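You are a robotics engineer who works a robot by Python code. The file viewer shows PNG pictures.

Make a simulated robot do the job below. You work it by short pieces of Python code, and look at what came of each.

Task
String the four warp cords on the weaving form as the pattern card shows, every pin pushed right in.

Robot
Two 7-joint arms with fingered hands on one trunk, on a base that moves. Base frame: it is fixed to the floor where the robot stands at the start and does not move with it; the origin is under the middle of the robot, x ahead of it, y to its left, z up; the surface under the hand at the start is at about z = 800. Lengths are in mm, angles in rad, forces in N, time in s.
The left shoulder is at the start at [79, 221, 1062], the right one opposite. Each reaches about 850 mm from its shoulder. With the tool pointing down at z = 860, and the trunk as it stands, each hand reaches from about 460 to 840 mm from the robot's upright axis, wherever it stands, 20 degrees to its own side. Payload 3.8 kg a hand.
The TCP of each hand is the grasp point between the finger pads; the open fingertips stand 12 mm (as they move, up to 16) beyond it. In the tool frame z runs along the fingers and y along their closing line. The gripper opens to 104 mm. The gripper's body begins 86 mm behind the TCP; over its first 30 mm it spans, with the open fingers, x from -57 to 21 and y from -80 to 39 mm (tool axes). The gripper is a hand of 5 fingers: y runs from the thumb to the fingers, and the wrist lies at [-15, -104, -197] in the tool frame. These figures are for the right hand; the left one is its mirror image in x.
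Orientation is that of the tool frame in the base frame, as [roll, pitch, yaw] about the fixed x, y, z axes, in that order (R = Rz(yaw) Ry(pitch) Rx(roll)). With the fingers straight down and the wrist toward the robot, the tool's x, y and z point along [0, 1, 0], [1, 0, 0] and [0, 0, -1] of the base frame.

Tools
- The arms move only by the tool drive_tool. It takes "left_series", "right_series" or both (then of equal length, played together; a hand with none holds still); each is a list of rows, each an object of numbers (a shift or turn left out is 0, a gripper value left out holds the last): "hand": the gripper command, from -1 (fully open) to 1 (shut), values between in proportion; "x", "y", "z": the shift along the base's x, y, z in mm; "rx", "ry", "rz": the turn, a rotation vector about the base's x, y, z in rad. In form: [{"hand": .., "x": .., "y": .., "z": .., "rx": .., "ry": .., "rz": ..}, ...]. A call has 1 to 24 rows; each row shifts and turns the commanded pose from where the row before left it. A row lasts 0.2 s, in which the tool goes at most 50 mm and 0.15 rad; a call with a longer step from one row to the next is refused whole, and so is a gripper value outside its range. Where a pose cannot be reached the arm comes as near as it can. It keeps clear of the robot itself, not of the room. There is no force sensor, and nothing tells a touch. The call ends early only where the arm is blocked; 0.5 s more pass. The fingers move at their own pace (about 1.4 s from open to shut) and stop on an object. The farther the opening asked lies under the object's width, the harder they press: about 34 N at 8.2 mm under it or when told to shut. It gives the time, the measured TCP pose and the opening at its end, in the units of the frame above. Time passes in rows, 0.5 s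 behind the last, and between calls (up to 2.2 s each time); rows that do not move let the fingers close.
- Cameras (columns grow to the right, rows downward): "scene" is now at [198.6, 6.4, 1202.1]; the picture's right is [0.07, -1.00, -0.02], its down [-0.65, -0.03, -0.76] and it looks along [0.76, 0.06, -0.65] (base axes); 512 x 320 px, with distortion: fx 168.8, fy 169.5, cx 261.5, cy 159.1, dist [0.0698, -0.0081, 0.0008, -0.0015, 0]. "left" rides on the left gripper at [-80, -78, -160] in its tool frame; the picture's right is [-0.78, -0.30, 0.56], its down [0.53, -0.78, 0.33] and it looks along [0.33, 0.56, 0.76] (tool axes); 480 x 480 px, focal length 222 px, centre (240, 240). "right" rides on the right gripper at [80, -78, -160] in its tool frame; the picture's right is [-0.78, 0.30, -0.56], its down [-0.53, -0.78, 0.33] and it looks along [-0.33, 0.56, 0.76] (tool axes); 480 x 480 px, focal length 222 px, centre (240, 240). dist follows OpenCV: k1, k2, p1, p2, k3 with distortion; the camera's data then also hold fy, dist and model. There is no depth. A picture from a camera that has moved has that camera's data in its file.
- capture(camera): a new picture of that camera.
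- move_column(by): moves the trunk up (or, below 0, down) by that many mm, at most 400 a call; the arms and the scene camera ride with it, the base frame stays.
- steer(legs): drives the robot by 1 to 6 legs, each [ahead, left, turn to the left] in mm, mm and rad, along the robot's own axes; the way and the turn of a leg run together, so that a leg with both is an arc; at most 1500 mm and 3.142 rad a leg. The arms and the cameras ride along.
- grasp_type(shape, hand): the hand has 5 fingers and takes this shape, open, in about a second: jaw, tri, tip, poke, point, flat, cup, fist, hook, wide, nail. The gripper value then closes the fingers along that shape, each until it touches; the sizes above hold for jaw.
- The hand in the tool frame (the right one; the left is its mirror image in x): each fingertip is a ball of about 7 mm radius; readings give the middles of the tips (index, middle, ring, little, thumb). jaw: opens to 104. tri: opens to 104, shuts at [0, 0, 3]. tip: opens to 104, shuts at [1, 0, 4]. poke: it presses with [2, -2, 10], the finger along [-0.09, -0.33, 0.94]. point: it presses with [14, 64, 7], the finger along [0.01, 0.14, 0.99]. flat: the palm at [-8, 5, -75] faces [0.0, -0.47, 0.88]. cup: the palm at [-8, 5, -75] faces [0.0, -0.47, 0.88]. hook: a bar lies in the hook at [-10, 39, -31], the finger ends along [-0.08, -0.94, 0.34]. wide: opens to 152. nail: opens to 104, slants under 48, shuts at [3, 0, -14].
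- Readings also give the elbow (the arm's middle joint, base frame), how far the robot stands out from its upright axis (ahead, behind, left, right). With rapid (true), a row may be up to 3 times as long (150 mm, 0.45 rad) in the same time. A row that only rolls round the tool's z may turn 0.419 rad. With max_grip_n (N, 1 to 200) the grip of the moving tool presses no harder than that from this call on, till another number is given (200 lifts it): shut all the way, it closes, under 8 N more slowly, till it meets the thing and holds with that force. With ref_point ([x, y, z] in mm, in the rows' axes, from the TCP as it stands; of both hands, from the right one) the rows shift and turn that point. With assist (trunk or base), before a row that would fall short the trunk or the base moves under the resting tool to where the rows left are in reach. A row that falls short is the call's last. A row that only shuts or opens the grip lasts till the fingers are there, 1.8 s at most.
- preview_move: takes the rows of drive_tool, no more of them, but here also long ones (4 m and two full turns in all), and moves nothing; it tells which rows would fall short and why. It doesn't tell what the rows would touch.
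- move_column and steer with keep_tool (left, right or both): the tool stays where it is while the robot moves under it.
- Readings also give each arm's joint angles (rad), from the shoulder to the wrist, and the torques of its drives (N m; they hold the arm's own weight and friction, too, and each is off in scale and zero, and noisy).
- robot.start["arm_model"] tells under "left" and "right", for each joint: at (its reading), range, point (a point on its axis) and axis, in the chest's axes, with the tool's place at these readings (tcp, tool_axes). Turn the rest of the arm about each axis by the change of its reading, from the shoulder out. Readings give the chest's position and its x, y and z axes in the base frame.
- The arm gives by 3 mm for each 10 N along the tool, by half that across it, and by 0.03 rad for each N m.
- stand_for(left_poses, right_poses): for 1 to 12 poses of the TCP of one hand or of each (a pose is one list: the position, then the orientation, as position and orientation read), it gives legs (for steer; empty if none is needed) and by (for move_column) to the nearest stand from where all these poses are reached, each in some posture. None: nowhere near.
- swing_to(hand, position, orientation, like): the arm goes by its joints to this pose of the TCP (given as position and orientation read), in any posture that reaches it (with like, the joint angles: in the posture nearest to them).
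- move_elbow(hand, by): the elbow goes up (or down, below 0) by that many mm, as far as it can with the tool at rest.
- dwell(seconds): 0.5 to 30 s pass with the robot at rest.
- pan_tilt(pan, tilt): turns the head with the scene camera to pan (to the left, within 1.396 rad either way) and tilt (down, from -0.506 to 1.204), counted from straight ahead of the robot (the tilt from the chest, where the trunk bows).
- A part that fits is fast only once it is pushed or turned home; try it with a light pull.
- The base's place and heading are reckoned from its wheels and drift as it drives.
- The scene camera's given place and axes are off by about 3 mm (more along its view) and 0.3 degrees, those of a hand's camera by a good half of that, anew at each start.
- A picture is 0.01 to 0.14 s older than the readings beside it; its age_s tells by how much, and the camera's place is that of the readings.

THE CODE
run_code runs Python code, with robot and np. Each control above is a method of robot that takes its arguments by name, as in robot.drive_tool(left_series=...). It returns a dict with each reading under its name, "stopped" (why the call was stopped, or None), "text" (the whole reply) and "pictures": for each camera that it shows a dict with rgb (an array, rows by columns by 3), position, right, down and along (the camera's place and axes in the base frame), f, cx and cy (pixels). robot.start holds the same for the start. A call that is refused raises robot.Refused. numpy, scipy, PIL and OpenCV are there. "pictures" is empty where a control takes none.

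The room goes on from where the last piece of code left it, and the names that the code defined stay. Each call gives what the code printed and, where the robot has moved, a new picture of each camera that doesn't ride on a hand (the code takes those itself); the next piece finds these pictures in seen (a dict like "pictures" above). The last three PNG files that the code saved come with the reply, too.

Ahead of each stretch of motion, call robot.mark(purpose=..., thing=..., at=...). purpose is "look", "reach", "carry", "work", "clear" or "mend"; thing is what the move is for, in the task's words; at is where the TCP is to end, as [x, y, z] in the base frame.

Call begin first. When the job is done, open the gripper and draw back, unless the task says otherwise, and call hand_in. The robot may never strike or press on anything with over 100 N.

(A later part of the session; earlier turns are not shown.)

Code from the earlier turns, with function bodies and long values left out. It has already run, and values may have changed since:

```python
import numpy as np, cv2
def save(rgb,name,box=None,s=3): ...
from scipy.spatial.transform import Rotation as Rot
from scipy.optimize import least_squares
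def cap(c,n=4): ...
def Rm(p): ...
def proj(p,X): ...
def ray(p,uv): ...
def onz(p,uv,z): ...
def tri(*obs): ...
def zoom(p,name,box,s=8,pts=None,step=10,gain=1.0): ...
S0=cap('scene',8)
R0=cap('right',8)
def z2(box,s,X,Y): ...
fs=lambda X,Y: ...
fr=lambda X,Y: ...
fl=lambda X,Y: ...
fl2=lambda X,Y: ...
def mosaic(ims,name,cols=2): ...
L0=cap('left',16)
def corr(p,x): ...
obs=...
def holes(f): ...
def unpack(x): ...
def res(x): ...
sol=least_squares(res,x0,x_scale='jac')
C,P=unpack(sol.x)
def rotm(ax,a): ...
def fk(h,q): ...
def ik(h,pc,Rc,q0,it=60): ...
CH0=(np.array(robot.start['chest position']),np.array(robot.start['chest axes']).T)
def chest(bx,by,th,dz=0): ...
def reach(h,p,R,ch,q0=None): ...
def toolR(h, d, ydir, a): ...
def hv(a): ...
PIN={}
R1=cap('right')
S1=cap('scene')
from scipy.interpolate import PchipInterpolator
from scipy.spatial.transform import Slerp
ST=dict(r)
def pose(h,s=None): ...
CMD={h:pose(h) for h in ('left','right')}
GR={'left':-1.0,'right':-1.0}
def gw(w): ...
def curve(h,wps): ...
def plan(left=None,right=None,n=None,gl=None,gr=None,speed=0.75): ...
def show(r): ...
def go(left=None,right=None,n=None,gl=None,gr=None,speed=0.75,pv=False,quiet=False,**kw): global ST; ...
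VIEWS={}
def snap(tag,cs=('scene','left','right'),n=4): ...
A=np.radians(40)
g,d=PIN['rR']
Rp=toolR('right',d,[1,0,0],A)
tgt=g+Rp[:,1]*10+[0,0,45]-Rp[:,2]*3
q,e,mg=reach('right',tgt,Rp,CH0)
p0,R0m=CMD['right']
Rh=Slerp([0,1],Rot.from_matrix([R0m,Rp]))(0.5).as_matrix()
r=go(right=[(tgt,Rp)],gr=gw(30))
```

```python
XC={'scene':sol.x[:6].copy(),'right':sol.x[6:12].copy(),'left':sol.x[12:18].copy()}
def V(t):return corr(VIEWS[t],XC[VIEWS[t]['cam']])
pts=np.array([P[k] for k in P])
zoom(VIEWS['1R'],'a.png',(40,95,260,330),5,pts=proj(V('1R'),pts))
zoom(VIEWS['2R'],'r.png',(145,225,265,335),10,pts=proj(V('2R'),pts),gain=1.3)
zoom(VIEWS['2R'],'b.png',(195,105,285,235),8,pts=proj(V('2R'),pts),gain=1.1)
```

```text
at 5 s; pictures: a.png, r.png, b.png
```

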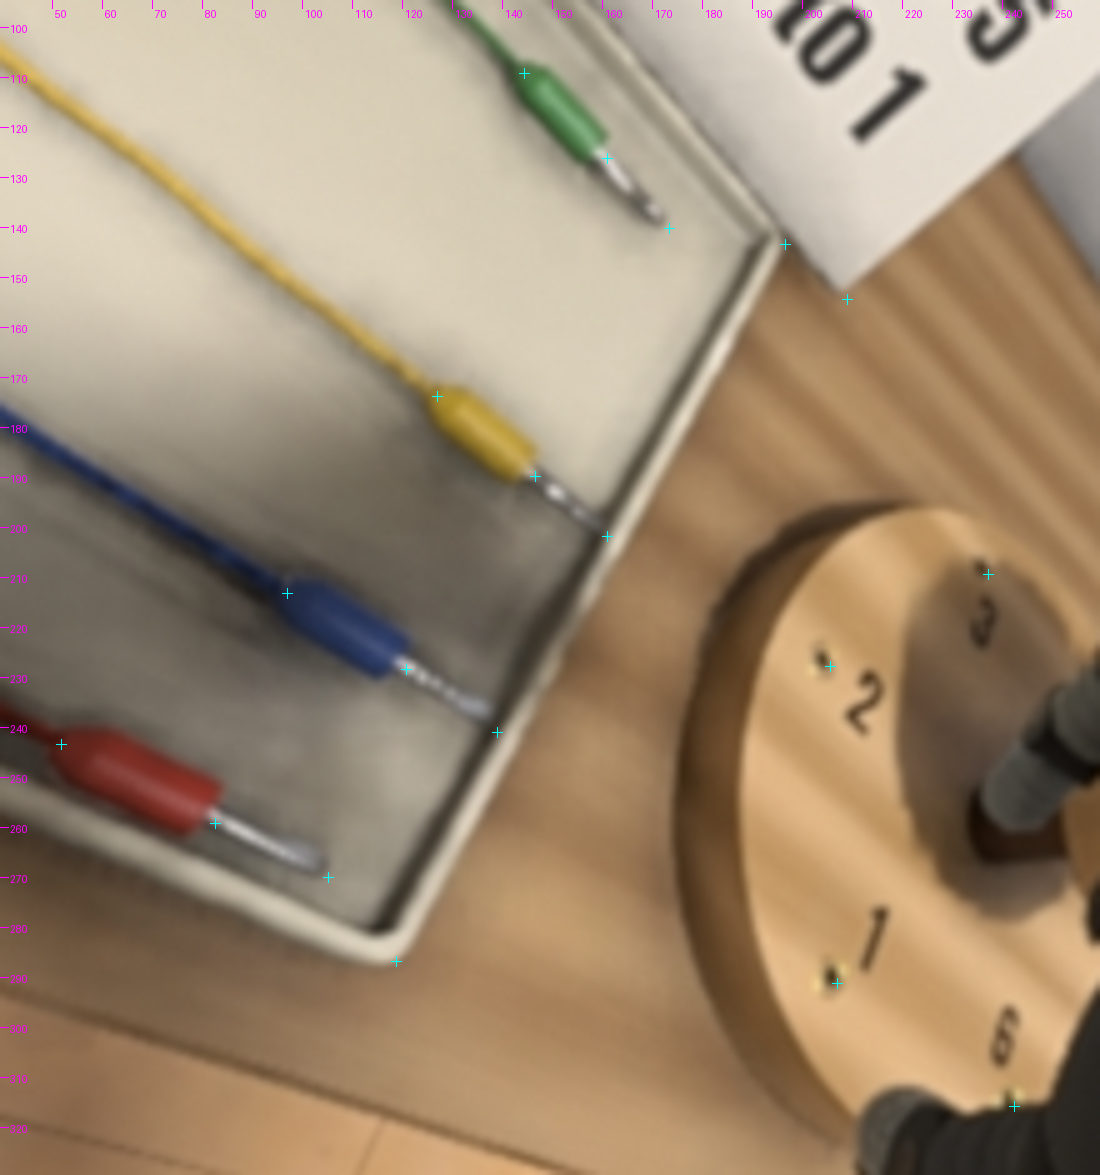

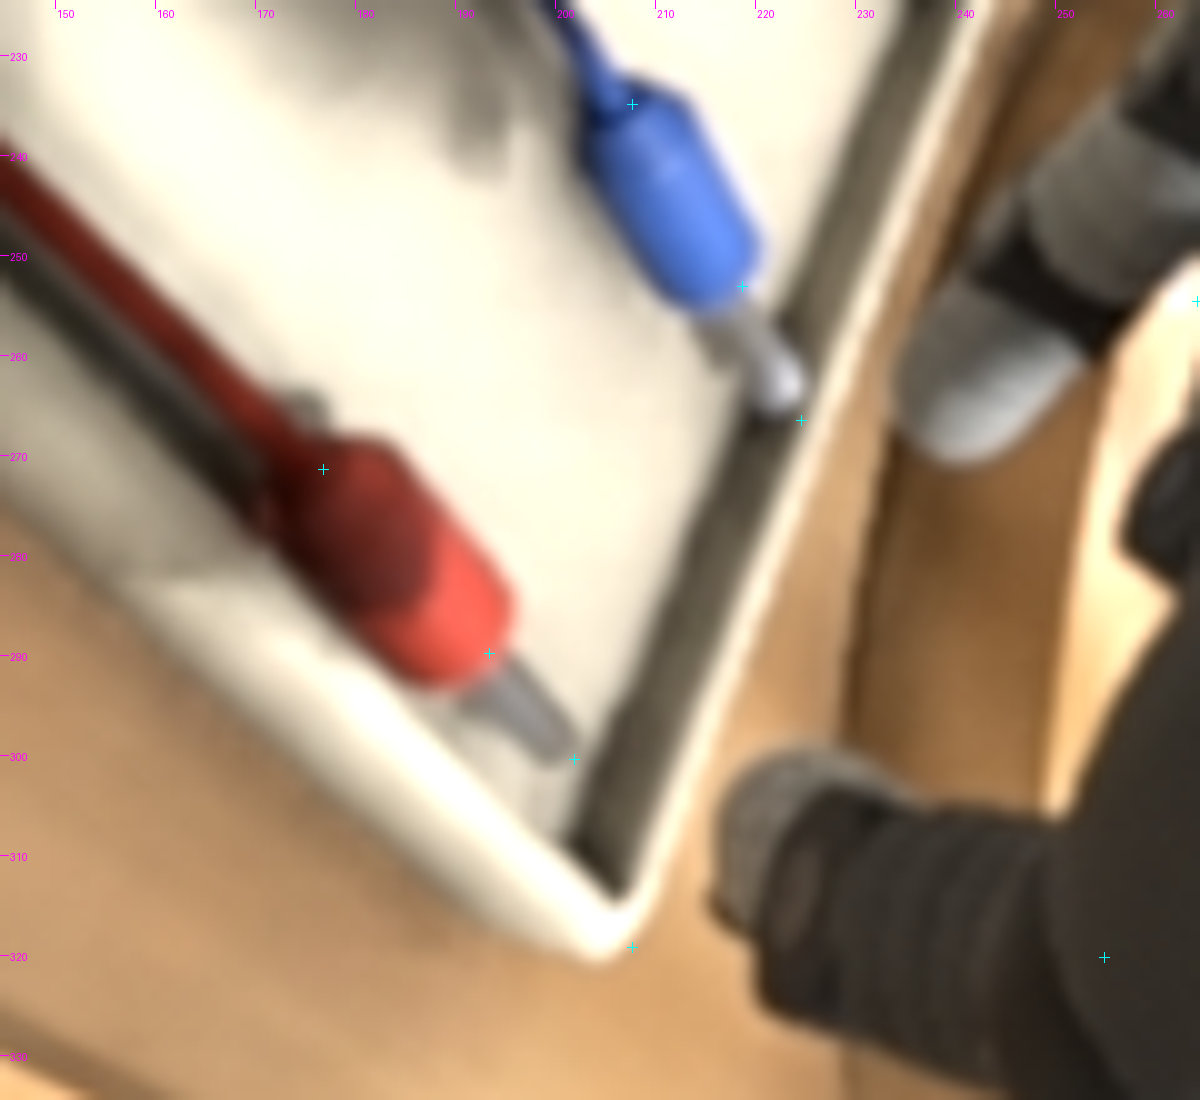

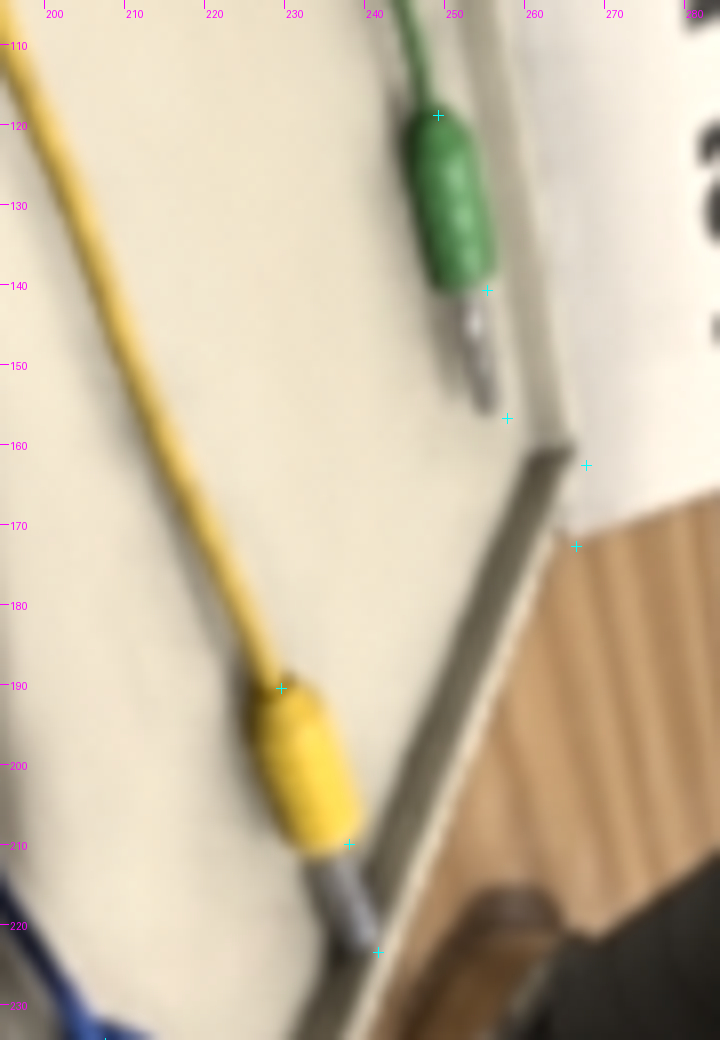

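```python
snap('2',n=12)
ims=[]
for t in ('2R','1R','0L'):
  for k in ['rR','bR','yR']:
    u,v=proj(V(t),P[k+'1']*0.7+P[k+'2']*0.3)
    ims.append(zoom(VIEWS[t],None,(u-28,v-24,u+24,v+22),9,gain=1.1 if t=='2R' else 1.5))
mosaic(ims,'l.png',3)
ims=[]
for t in ('2L',):
  for k in ['rL','bL','yL','gL','gR']:
    u,v=proj(V(t),P[k+'1']*0.8+P[k+'2']*0.2)
    ims.append(zoom(VIEWS[t],None,(u-18,v-16,u+18,v+16),13,gain=1.2))
mosaic(ims,'a.png',3)
```

```text
at 5 s; pictures: l.png, a.png
```

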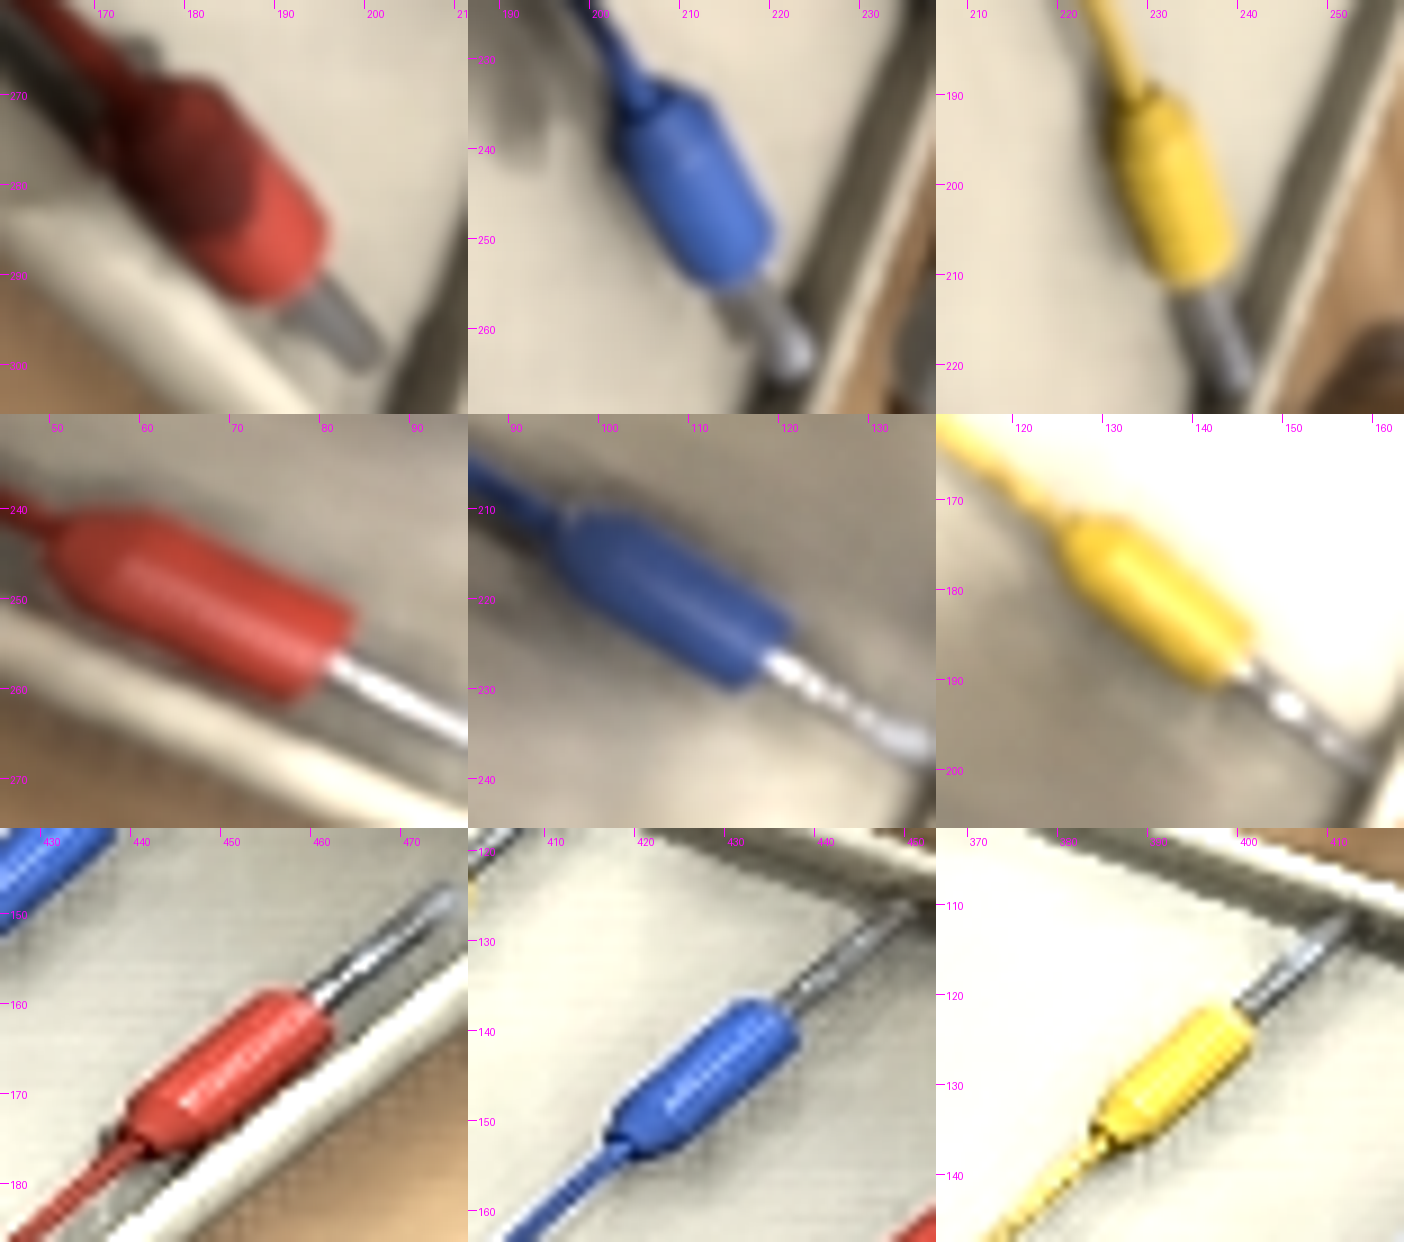

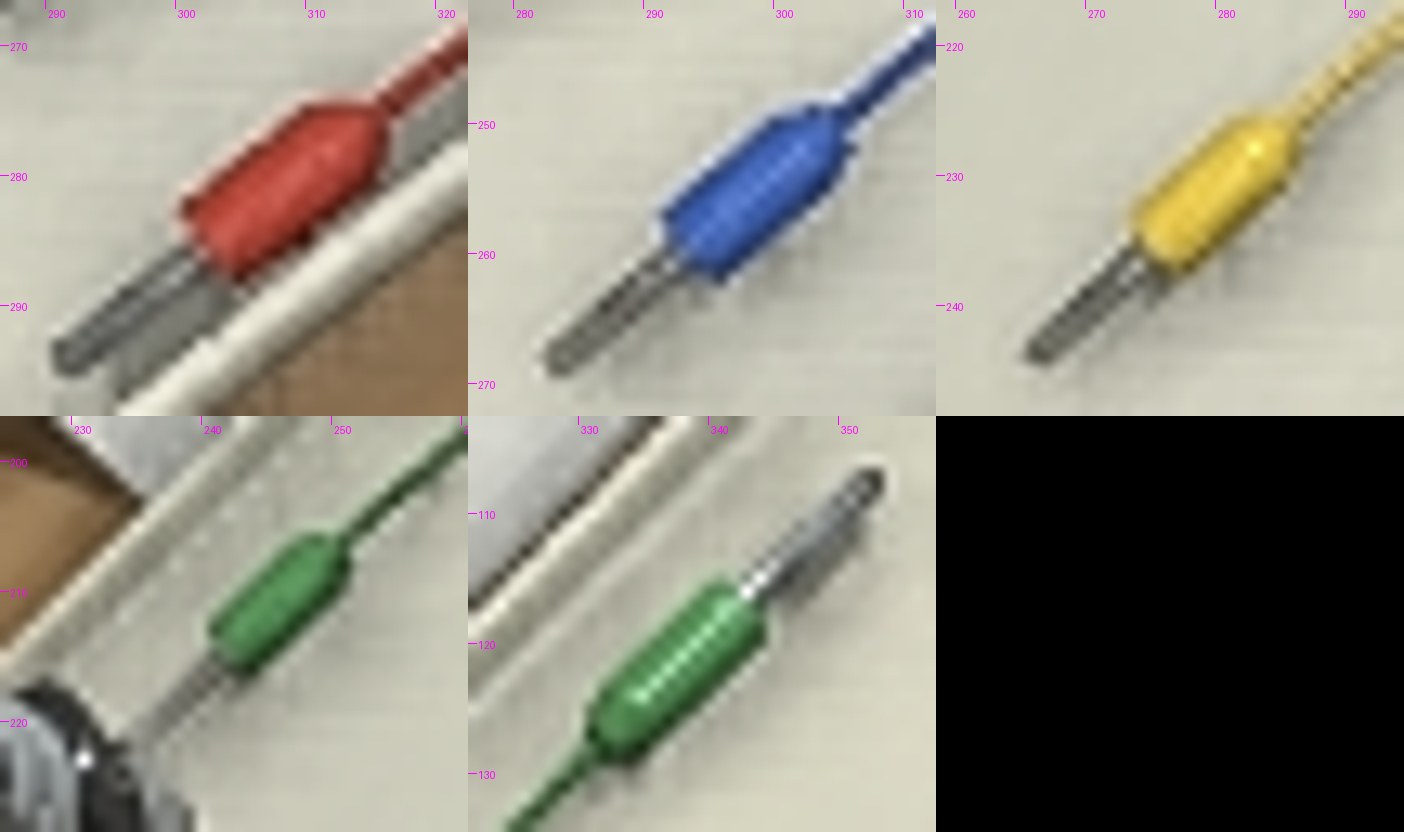

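```python
def fproj(p,X):
    c=(np.atleast_2d(X)-p['position'])@np.array([p['right'],p['down'],p['along']]).T
    x=c[:,0]/c[:,2];y=c[:,1]/c[:,2]
    if 'dist' in p:
        k1,k2,p1,p2,k3=p['dist'];r2=x*x+y*y;f=1+k1*r2+k2*r2*r2
        x,y=x*f+2*p1*x*y+p2*(r2+2*x*x),y*f+p1*(r2+2*y*y)+2*p2*x*y
    return np.stack([p['f']*x+p['cx'],p.get('fy',p['f'])*y+p['cy']],1)
OBS=[('0'+c,k,uv,0.25 if len(k)==1 else 0.6) for c,k,uv in obs if not(len(k)==3 and k[2] in '12' and k[0] in 'gybr')]
def add(t,box,s,d,sg=None):
    for k,xy in d.items():OBS.append((t,k,z2(box,s,*xy),sg or (0.3 if len(k)==1 else 0.7)))
add('1R',(40,95),5,{'gR0':(664,223),'rR0':(324,868),'tFR':(391,951),'tBR':(778,233),'cBR':(843,293),'2':(822,659),'1':(832,976),'3':(981,567)})
add('2R',(145,225),10,{'rR0':(562,755),'bR0':(785,400),'tFR':(608,935)})
add('2R',(195,105),8,{'gR0':(488,412),'cBR':(560,540),'tBR':(566,445)})
from scipy.spatial import ConvexHull
def colmap(rgb,c):
    r,g,b=[rgb[...,i] for i in range(3)];s=(r+g+b)/3+60
    return {'r':(r-g),'b':(b-r),'g':(g-r),'y':((r+g)/2-b)}[c]/s
def frame(d):
    u=np.cross(d,[0.3,0.2,1.0] if abs(d[2])<0.8 else [1,0,0]);u/=np.linalg.norm(u);return u,np.cross(d,u)
TH=np.linspace(0,2*np.pi,24,endpoint=False)
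SH=np.array([7.0,25.0,32.0,3.5,28.0])
def sleeve(sh,d,S=None):
    S=SH if S is None else S
    u,v=frame(d);ring=np.outer(np.cos(TH),u)+np.outer(np.sin(TH),v)
    return np.vstack([sh+ring*S[0],sh-d*S[1]+ring*S[0],sh-d*S[2]+ring*S[3]])
def sdist(uv,pts):
    eq=ConvexHull(uv).equations;return (pts@eq[:,:2].T+eq[:,2]).max(1)
def contour(t,c,sh,d,tol=3.0):
    p=V(t);uv=fproj(p,sleeve(sh,d));x0,y0=np.maximum(uv.min(0)-7,0).astype(int);x1,y1=(uv.max(0)+8).astype(int)
    m=colmap(p['rgb'][y0:y1,x0:x1],c);s=6;M=cv2.resize(m,None,fx=s,fy=s,interpolation=cv2.INTER_CUBIC)
    hi=np.percentile(m,93);lo=np.percentile(m,35)
    cs,_=cv2.findContours((M>(hi+lo)/2).astype(np.uint8),cv2.RETR_EXTERNAL,cv2.CHAIN_APPROX_NONE)
    k=max(cs,key=len)[:,0,:].astype(float);k=(k+0.5)/s-0.5+[x0,y0]
    k=k[np.abs(sdist(uv,k))<tol]
    bk=fproj(p,sh-d*33)[0];rad=np.linalg.norm(fproj(p,sh+np.array(p['right'])*4.5)[0]-fproj(p,sh)[0])
    k=k[np.linalg.norm(k-bk,axis=1)>rad]
    return k[::max(1,len(k)//30)]
SIL=[]
for k in PIN:
    g,d=PIN[k]
    for t in (['0S','0L'] + (['0R','1R','2R'] if k[1]=='R' else [])):
        SIL.append((t,k,contour(t,k[0],g+d*14,d,4.0 if t=='2R' else 3)))
def dirv(yaw,el):return np.array([np.cos(yaw)*np.cos(el),np.sin(yaw)*np.cos(el),np.sin(el)])
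PAR={'form':sol.x[18:25].copy(),'SH':SH.copy(),'zp':np.array([820.]),'zr':np.array([822.])}
for c in XC:PAR['c'+c]=XC[c].copy()
for k in ('tFR','tBR','tFL','cBR','TBR'):PAR[k]=P[k].copy()
for k,(g,d) in PIN.items():PAR[k]=np.array([*(g+d*14),np.arctan2(d[1],d[0]),0])
def BA():
    tags=sorted({o[0] for o in OBS}|{o[0] for o in SIL})
    for t in tags:PAR.setdefault('v'+t,np.zeros(6))
    ks=list(PAR);sz=np.cumsum([0]+[len(PAR[k]) for k in ks])
    def un(x):return {k:x[sz[i]:sz[i+1]] for i,k in enumerate(ks)}
    def f(x,verbose=False):
        Q=un(x);C={t:corr(VIEWS[t],Q['c'+VIEWS[t]['cam']]+Q['v'+t]) for t in tags};Pt=holes(Q['form']);r=[]
        for k in ('tFR','tBR','tFL','cBR','TBR'):Pt[k]=Q[k]
        for k in PIN:
            Pt[k+'0']=Q[k][:3]+dirv(*Q[k][3:])*Q['SH'][4];r.append([(Q[k][2]-Q['zp'][0])/0.3,Q[k][4]/0.02])
        for t,k,uv,sg in OBS:
            e=fproj(C[t],Pt[k])[0]-uv;r.append(e/sg)
            if verbose and np.abs(e/sg).max()>2:print(t,k,e)
        for t,k,pts in SIL:r.append(sdist(fproj(C[t],sleeve(Q[k][:3],dirv(*Q[k][3:]),Q['SH'])),pts)/0.9)
        r.append(Q['cscene']/[2,2,3,.004,.004,.004])
        for c in ('left','right'):r.append(Q['c'+c]/[1.3,1.3,2,.003,.003,.003])
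        for t in tags:r.append(Q['v'+t]/[.4,.4,.4,.001,.001,.001])
        r.append([(Q[k][2]-Q['zr'][0])/0.5 for k in ('tFR','tBR','tFL')])
        return np.concatenate(r)
    s=least_squares(f,np.concatenate([PAR[k] for k in ks]),x_scale='jac',loss='soft_l1',max_nfev=25)
    PAR.update({k:v.copy() for k,v in un(s.x).items()});f(s.x,True);print('cost',s.cost)
    for c in XC:XC[c]=PAR['c'+c]
BA()
for k in PAR:print(k,PAR[k])
def V(t):return corr(VIEWS[t],XC[VIEWS[t]['cam']]+PAR.get('v'+t,0))
def tips(h,s=None):
    s=s or ST;p,R=pose(h,s);return p+np.array(s[h+'_fingertips'])@R.T
pts=np.vstack([sleeve(PAR[k][:3],dirv(*PAR[k][3:]),PAR['SH'])[::3] for k in ('rR','bR')]+[tips('right')[[0,4]]]+[PAR['tFR']*(1-u)+PAR['tFL']*u for u in np.arange(0,.4,.03)])
zoom(VIEWS['2R'],'r.png',(145,225,265,335),10,pts=fproj(V('2R'),pts),gain=1.1)
```

```text
0S A [ 0.576 -0.234]
0S D [-0.574  0.205]
0L bR0 [-2.102  0.152]
cost 106.2088027523481
form [ 693.194 -254.504    0.127   50.115  108.409  952.017  837.261]
SH [ 6.777 21.871 40.45   0.    29.649]
zp [818.166]
zr [819.244]
cscene [ 0.242  0.938  1.984 -0.002  0.    -0.   ]
cright [-0.109 -0.436  0.975 -0.003  0.002 -0.001]
cleft [-0.066  0.238 -3.259  0.     0.001  0.001]
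tFR [524.399 -96.204 819.353]
tBR [814.459 -43.146 819.107]
tFL [447.506 330.255 819.27 ]
cBR [846.297 -79.46  804.251]
TBR [1104.092 -396.793  804.462]
gR [762.119  14.907 818.16   -1.372  -0.014]
gL [706.086 325.706 818.171   1.729  -0.003]
yR [655.31  -37.685 818.153  -1.386  -0.001]
yL [597.567 272.596 818.174   1.75    0.001]
bR [583.772 -49.285 818.089  -1.394   0.006]
bL [525.68  261.306 818.15    1.758   0.   ]
rR [526.251 -42.257 818.233  -1.391  -0.003]
rL [470.821 268.509 818.195   1.73   -0.002]
v0L [-0.006  0.022 -0.069  0.     0.     0.   ]
v0R [-0.2   -0.405  0.228  0.001 -0.    -0.001]
v0S [ 0.01   0.034  0.03  -0.     0.    -0.   ]
v1R [ 0.489  0.889 -0.208 -0.001  0.001  0.001]
v2R [-0.151 -0.125  0.022 -0.    -0.     0.   ]
at 5 s; pictures: r.png
```

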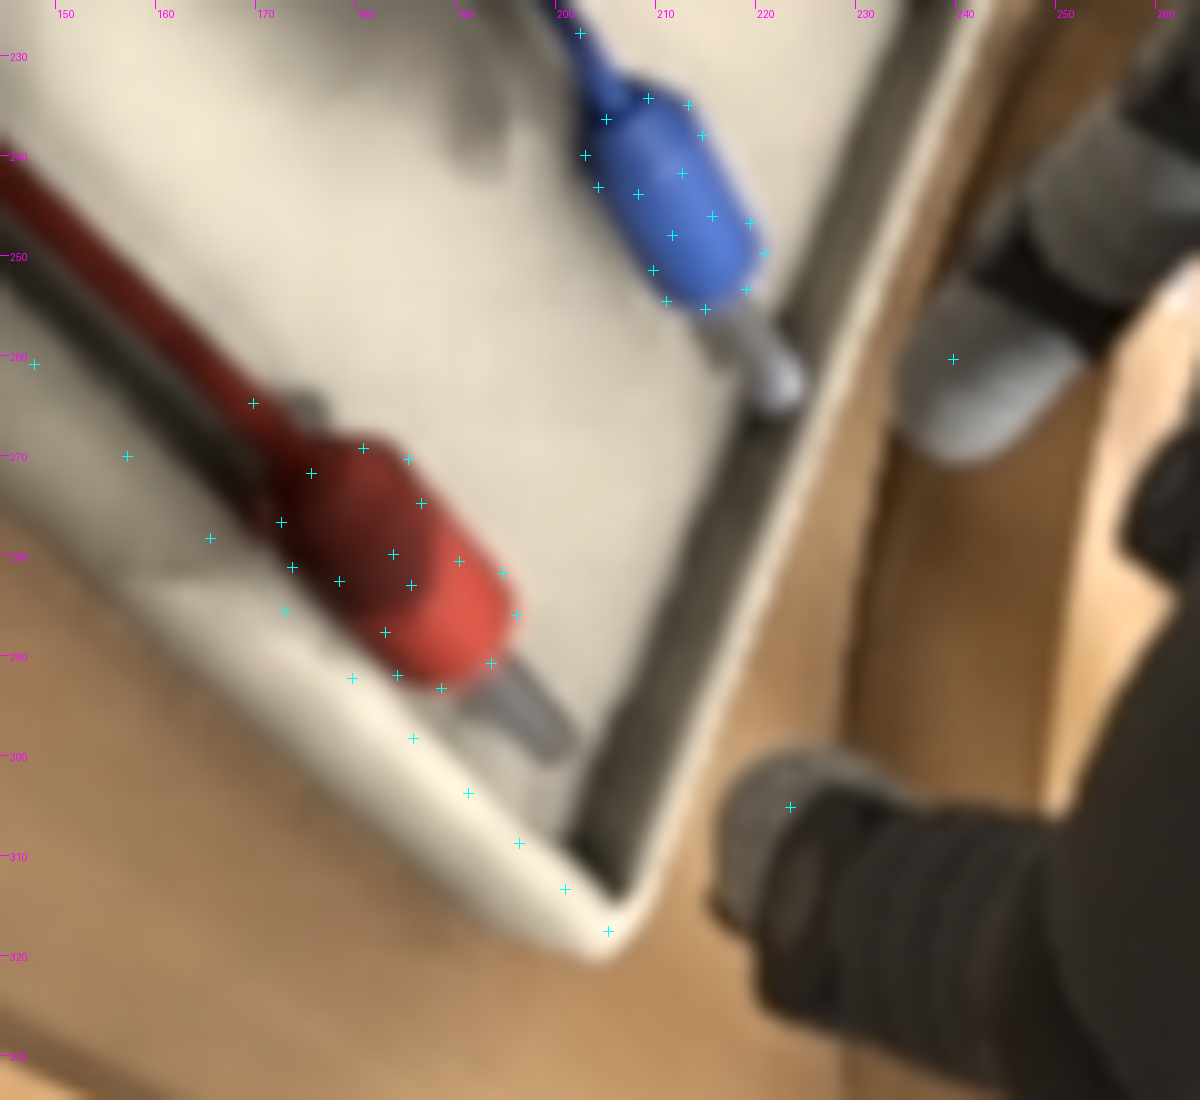

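```python
GT=np.array([0,0,3.7])
def pin(k):
    d=dirv(PAR[k][3],0);return PAR[k][:3]-d*14,d
g,d=pin('rR');Rp=toolR('right',d,[1,0,0],A);n_=Rp[:,1];print(g,n_)
# thumb centre at -15 along n, z 829.5 ; thumb y_tool about -18.7 at w=20
p1=g+n_*(-15+18.7)+[0,0,829.7-g[2]]-Rp@GT
r=go(right=[(p1+[0,0,12],Rp),(p1,Rp)],gr=gw(21.5),n=5);snap('3',('right','scene'))
print(tips('right')[[0,4]],(tips('right')[[0,4]]-g)@n_)
zoom(VIEWS['3R'],'r.png',(180,225,290,335),10,pts=fproj(V('3R'),tips('right')[[0,4]]),gain=1.3)
zoom(VIEWS['3S'],'s.png',(245,155,320,205),14,gain=1.2)
```

```text
[523.743 -28.484 818.233] [0.984 0.179 0.   ]
t 6.0 stopped None
left [ 417.1  255.  1073.1] err [ 0.1 -0.1  0. ] [0. 0. 0.] w 103.8 idx [-6.3, 58.2, 3.3] th [-0.5, -59.1, 1.9] q [1.391, 1.101, -0.321, 2.276, 1.389, -2.002, 0.857] tq [8.8, 3.64, 4.44, -0.78, -0.42, 0.63, -0.05]
right [526.3 -27.2 830.9] err [-0.7 -1.7 -1.6] [-0.003 -0.003 -0.005] w 20.9 idx [0.0, 16.8, 4.2] th [0.4, -19.1, 2.9] q [1.946, 0.168, -1.899, 1.761, -2.267, 1.751, -1.943] tq [14.21, 1.15, 7.16, -1.3, -0.93, 0.47, 0.12]
chest [39.6, -0.1, 1075.3] base [-1.2, -2.5, -0.004]
[[543.322 -26.947 827.726]
 [507.769 -32.066 828.39 ]] [ 19.538 -16.357]
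at 6 s; pictures: scene, r.png, s.png
```

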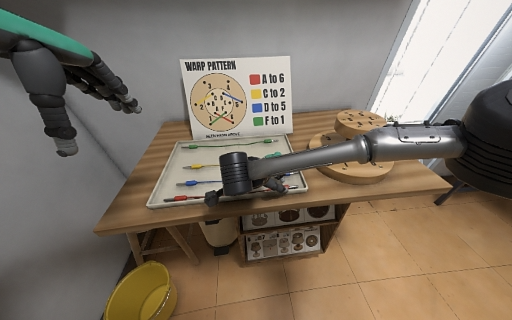

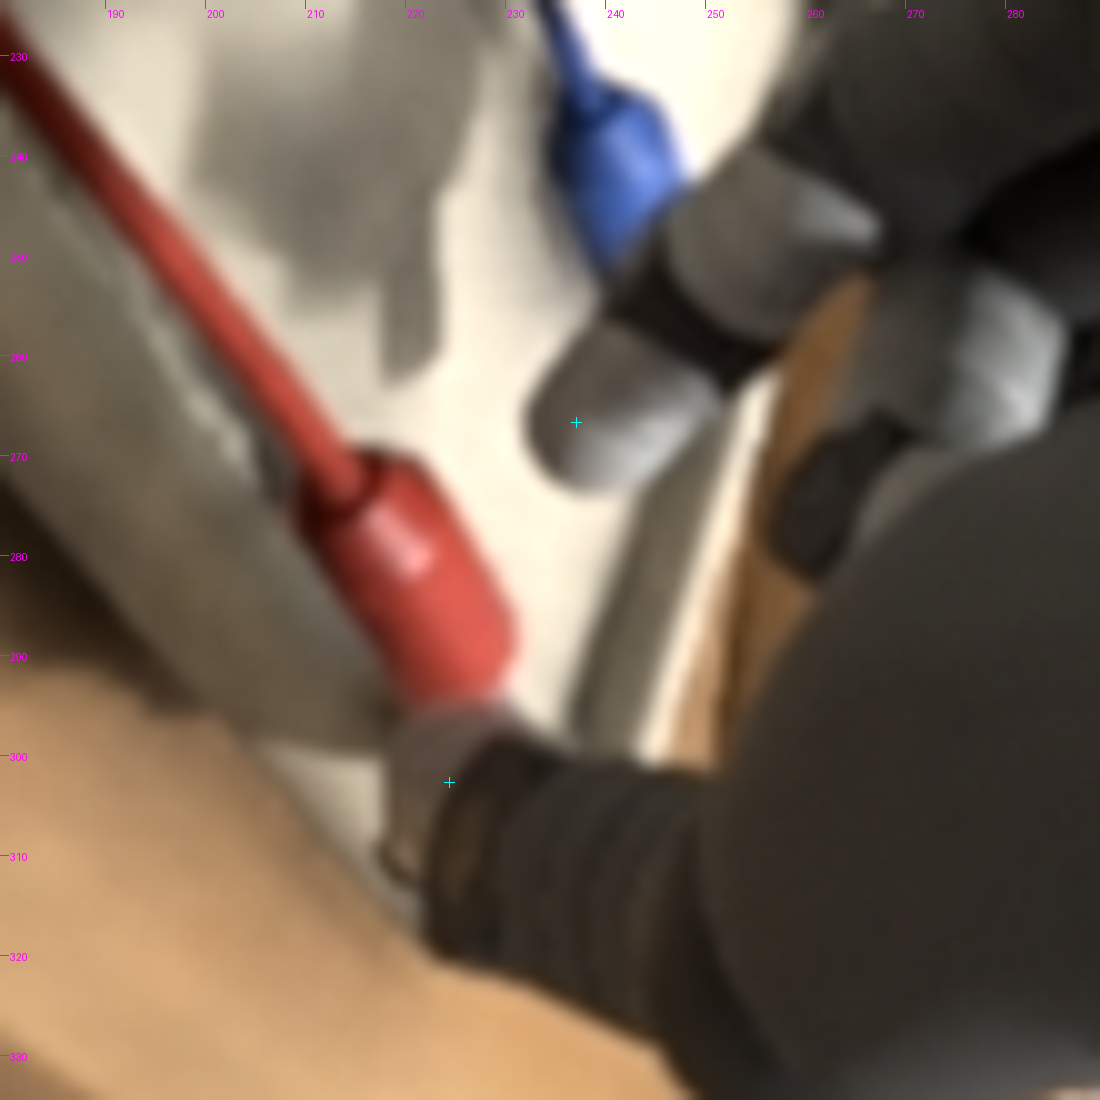

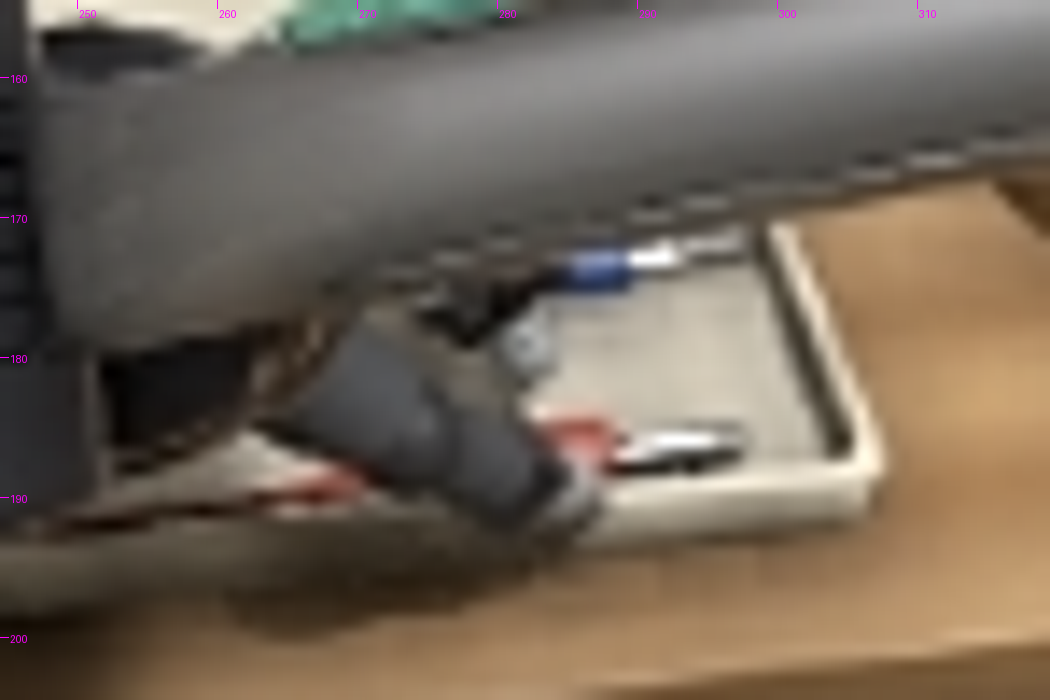

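```python
p2=p1+n_*11+[0,1.2,0.3]
r=go(right=[(p2,Rp)],n=4);snap('4',('right','scene'))
print(tips('right')[[0,4]],(tips('right')[[0,4]]-g)@n_)
pts=np.vstack([sleeve(PAR[k][:3],dirv(*PAR[k][3:]),PAR['SH'])[:48:3] for k in ('rR',)]+[tips('right')[[0,4]]])
zoom(VIEWS['4R'],'r.png',(180,225,290,335),10,pts=fproj(V('4R'),pts),gain=1.3)
zoom(VIEWS['4S'],'s.png',(245,155,320,205),14,gain=1.2)
```

```text
t 7.2 stopped None
left [ 417.1  255.  1073.1] err [ 0.1 -0.1  0. ] [0. 0. 0.] w 103.8 idx [-6.3, 58.2, 3.3] th [-0.5, -59.1, 1.9] q [1.391, 1.101, -0.321, 2.276, 1.389, -2.002, 0.857] tq [8.83, 3.55, 4.51, -0.94, -0.42, 0.64, -0.05]
right [537.6 -22.5 831. ] err [-0.2 -0.2 -1.8] [-0.004 -0.001 -0.005] w 21.1 idx [0.0, 16.8, 4.2] th [-1.4, -18.7, 3.4] q [1.943, 0.148, -1.899, 1.71, -2.267, 1.73, -1.967] tq [13.17, 0.16, 6.9, -1.7, -0.91, 0.32, 0.16]
chest [39.5, -0.1, 1075.3] base [-1.2, -2.5, -0.004]
[[554.617 -22.235 827.801]
 [519.759 -28.981 829.3  ]] [31.494 -4.009]
at 7 s; pictures: scene, r.png, s.png
```

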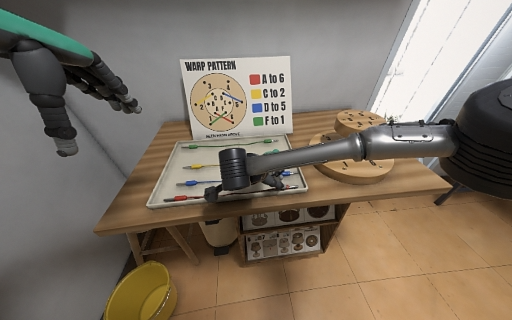

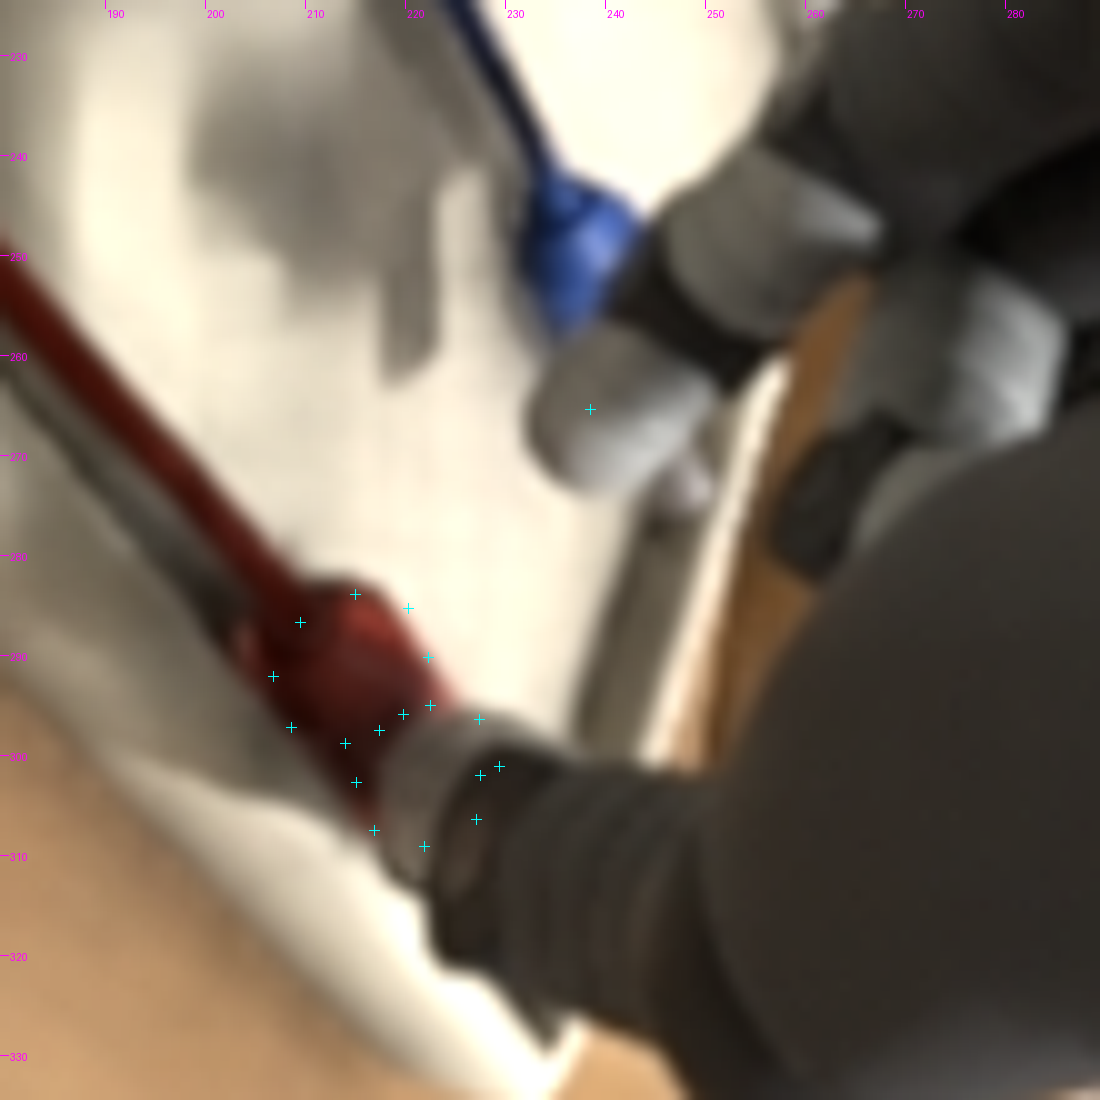

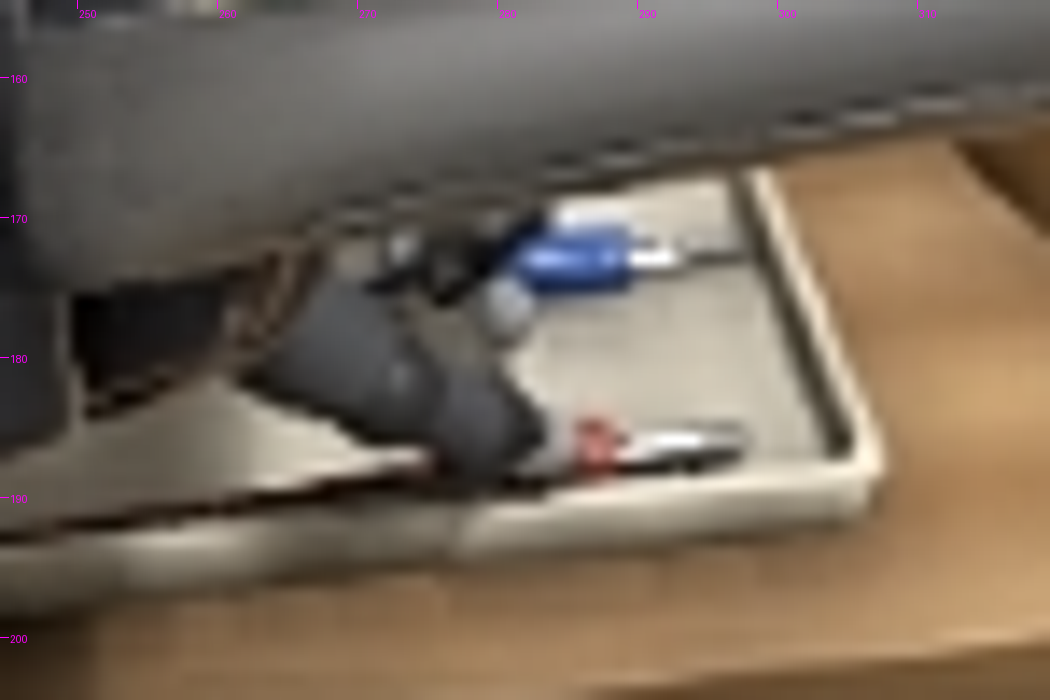

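```python
def vis_contour(t,c,sh,d,tol,occ):
    k=contour(t,c,sh,d,tol)
    from matplotlib.path import Path
    for o in occ:k=k[~Path(o).contains_points(k)]
    return k
g_,d_=PAR['rR'][:3],dirv(*PAR['rR'][3:])
def inpoly(poly,pts):return np.array([cv2.pointPolygonTest(np.array(poly,np.float32),(float(a),float(b)),False)>0 for a,b in pts])
k3=contour('3R','r',g_,d_,3);k3=k3[~inpoly([(200,272),(210,275),(222,292),(235,292),(235,310),(200,310)],k3)]
k4=contour('4R','r',g_,d_,4);k4=k4[inpoly([(210,278),(225,278),(228,294),(220,294),(210,285)],k4)]
SIL+=[('3R','rR',k3),('4R','rR',k4)]
for t,poly in (('3R',[(238,255),(248,240),(270,240),(270,280),(230,280)]),('4R',[(230,258),(236,256),(243,244),(270,240),(270,280),(230,280)])):
    k=contour(t,'b',PAR['bR'][:3],dirv(*PAR['bR'][3:]),3);SIL.append((t,'bR',k[~inpoly(poly,k)]))
    for c in 'yg':SIL.append((t,c+'R',contour(t,c,PAR[c+'R'][:3],dirv(*PAR[c+'R'][3:]),3)))
BA()
for k in PAR:print(k,PAR[k])
zoom(VIEWS['4R'],'r.png',(0,0,480,480),2,step=40,pts=np.vstack([s[2] for s in SIL if s[0]=='4R']))
```

```text
0S A [ 0.577 -0.239]
0S D [-0.573  0.205]
0L bR0 [-2.122  0.081]
cost 133.8481299435999
form [ 693.524 -254.43     0.128   50.124  108.461  951.605  836.739]
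SH [ 6.654 21.734 41.031  0.001 29.656]
zp [817.782]
zr [818.769]
cscene [ 0.151  1.118  2.082 -0.002 -0.    -0.   ]
cright [ 0.01  -0.403  1.313 -0.003  0.001 -0.001]
cleft [-0.147  0.377 -3.108  0.     0.     0.   ]
tFR [524.594 -96.1   818.878]
tBR [814.751 -42.882 818.63 ]
tFL [447.534 330.703 818.796]
cBR [846.668 -79.224 803.686]
TBR [1103.459 -396.033  804.49 ]
gR [762.47   15.312 817.659  -1.368  -0.017]
gL [706.219 326.207 817.788   1.73   -0.003]
yR [655.485 -37.522 817.964  -1.385   0.009]
yL [597.65  273.02  817.792   1.75    0.001]
bR [583.936 -49.102 817.8    -1.391   0.006]
bL [525.731 261.679 817.768   1.757   0.   ]
rR [526.405 -42.095 817.684  -1.394   0.004]
rL [470.833 268.88  817.815   1.73   -0.003]
v0L [-0.014  0.034 -0.068  0.     0.     0.   ]
v0R [-0.169 -0.467  0.267  0.001 -0.    -0.001]
v0S [ 0.006  0.039  0.03  -0.    -0.    -0.   ]
v1R [ 0.425  0.812 -0.23  -0.001  0.001  0.001]
v2R [-0.382 -0.328 -0.146  0.    -0.     0.   ]
v3R [-0.232  0.235  0.18  -0.001 -0.001 -0.   ]
v4R [ 0.664 -0.041 -0.005  0.     0.001  0.   ]
at 7 s; pictures: r.png
```

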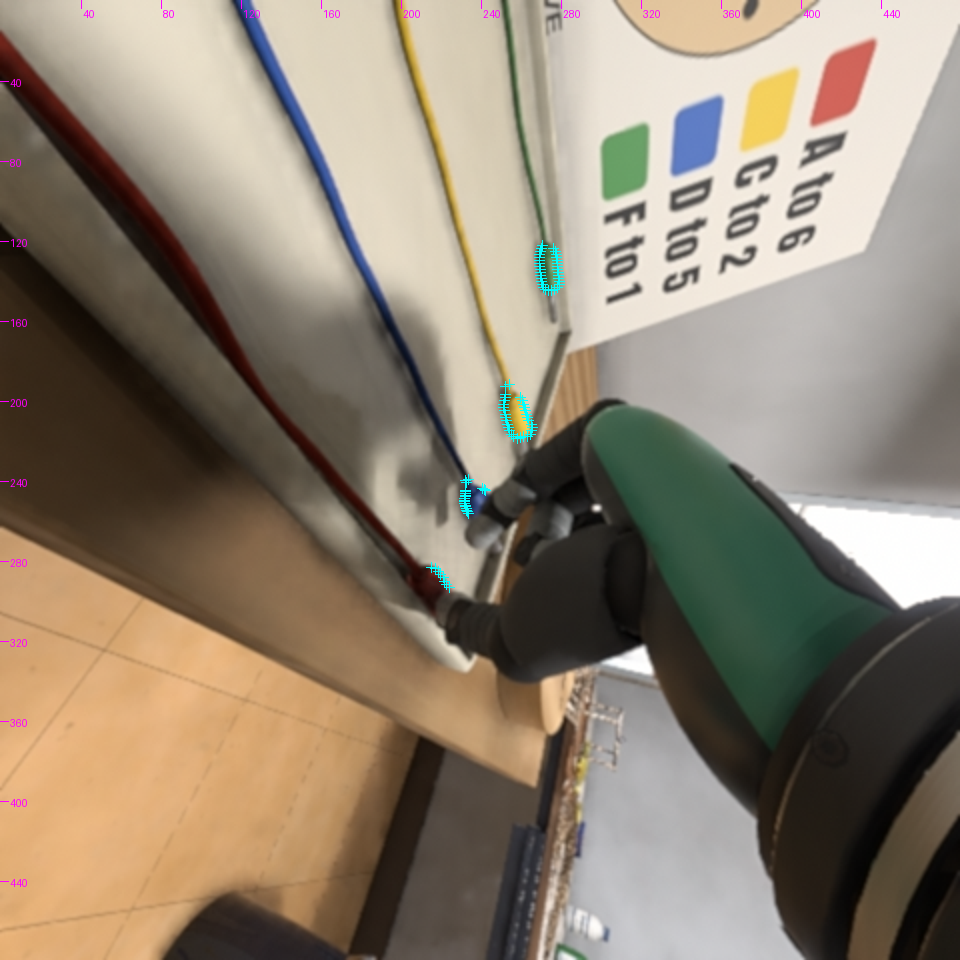

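```python
g,d=pin('rR')
p3=p2-n_*10+[0,0,-3.6]
r=go(right=[(p2-n_*8+[0,0,-1],Rp),(p3,Rp)],n=2);print(tips('right')[[0,4]],(tips('right')[[0,4]]-g)@n_)
p4=p3+n_*12+[0,0,-0.3]
r=go(right=[(p4,Rp)],n=4);snap('5',('right','scene'))
print(tips('right')[[0,4]],(tips('right')[[0,4]]-g)@n_)
pts=np.vstack([sleeve(PAR[k][:3],dirv(*PAR[k][3:]),PAR['SH'])[:48:3] for k in ('rR',)]+[tips('right')[[0,4]]])
zoom(VIEWS['5R'],'r.png',(180,225,290,335),10,pts=fproj(V('5R'),pts),gain=1.3)
zoom(VIEWS['5S'],'s.png',(245,155,320,205),14,gain=1.2)
```

```text
t 7.9 stopped None
left [ 417.1  255.  1073. ] err [ 0.1 -0.1 -0.1] [0. 0. 0.] w 103.8 idx [-6.3, 58.2, 3.3] th [-0.5, -59.1, 1.9] q [1.391, 1.101, -0.321, 2.276, 1.389, -2.002, 0.857] tq [9.2, 3.7, 4.45, -0.89, -0.42, 0.61, -0.08]
right [527.6 -24.8 829. ] err [-0.3 -0.7 -0.2] [-0.003 -0.003 -0.005] w 21.9 idx [0.0, 16.8, 4.2] th [0.4, -18.5, 2.2] q [1.943, 0.159, -1.902, 1.747, -2.269, 1.744, -1.941] tq [12.88, 0.92, 6.39, -1.05, -0.59, 0.42, 0.16]
chest [39.6, -0.1, 1075.3] base [-1.2, -2.5, -0.004]
[[544.622 -24.547 825.826]
 [509.58  -29.116 827.025]] [ 21.019 -14.274]
t 9.1 stopped None
left [ 417.2  254.2 1072.2] err [ 0.2 -0.9 -0.9] [0. 0. 0.] w 103.8 idx [-6.3, 58.2, 3.3] th [-0.5, -59.1, 1.9] q [1.391, 1.101, -0.321, 2.276, 1.388, -2.002, 0.857] tq [8.66, 3.75, 4.49, -0.86, -0.41, 0.63, -0.06]
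right [538.9 -20.7 829.2] err [-0.8  1.3  0.3] [-0.003  0.004 -0.007] w 21.8 idx [0.0, 16.8, 4.2] th [-1.1, -23.8, 4.1] q [1.941, 0.143, -1.902, 1.698, -2.265, 1.721, -1.969] tq [13.68, 1.32, 6.5, -2.07, -1.45, -0.05, 0.25]
chest [39.7, -0.6, 1073.9] base [-1.3, -2.5, -0.004]
[[555.901 -20.466 825.916]
 [516.049 -28.243 826.875]] [32.847 -7.753]
at 10 s; pictures: scene, r.png, s.png
```

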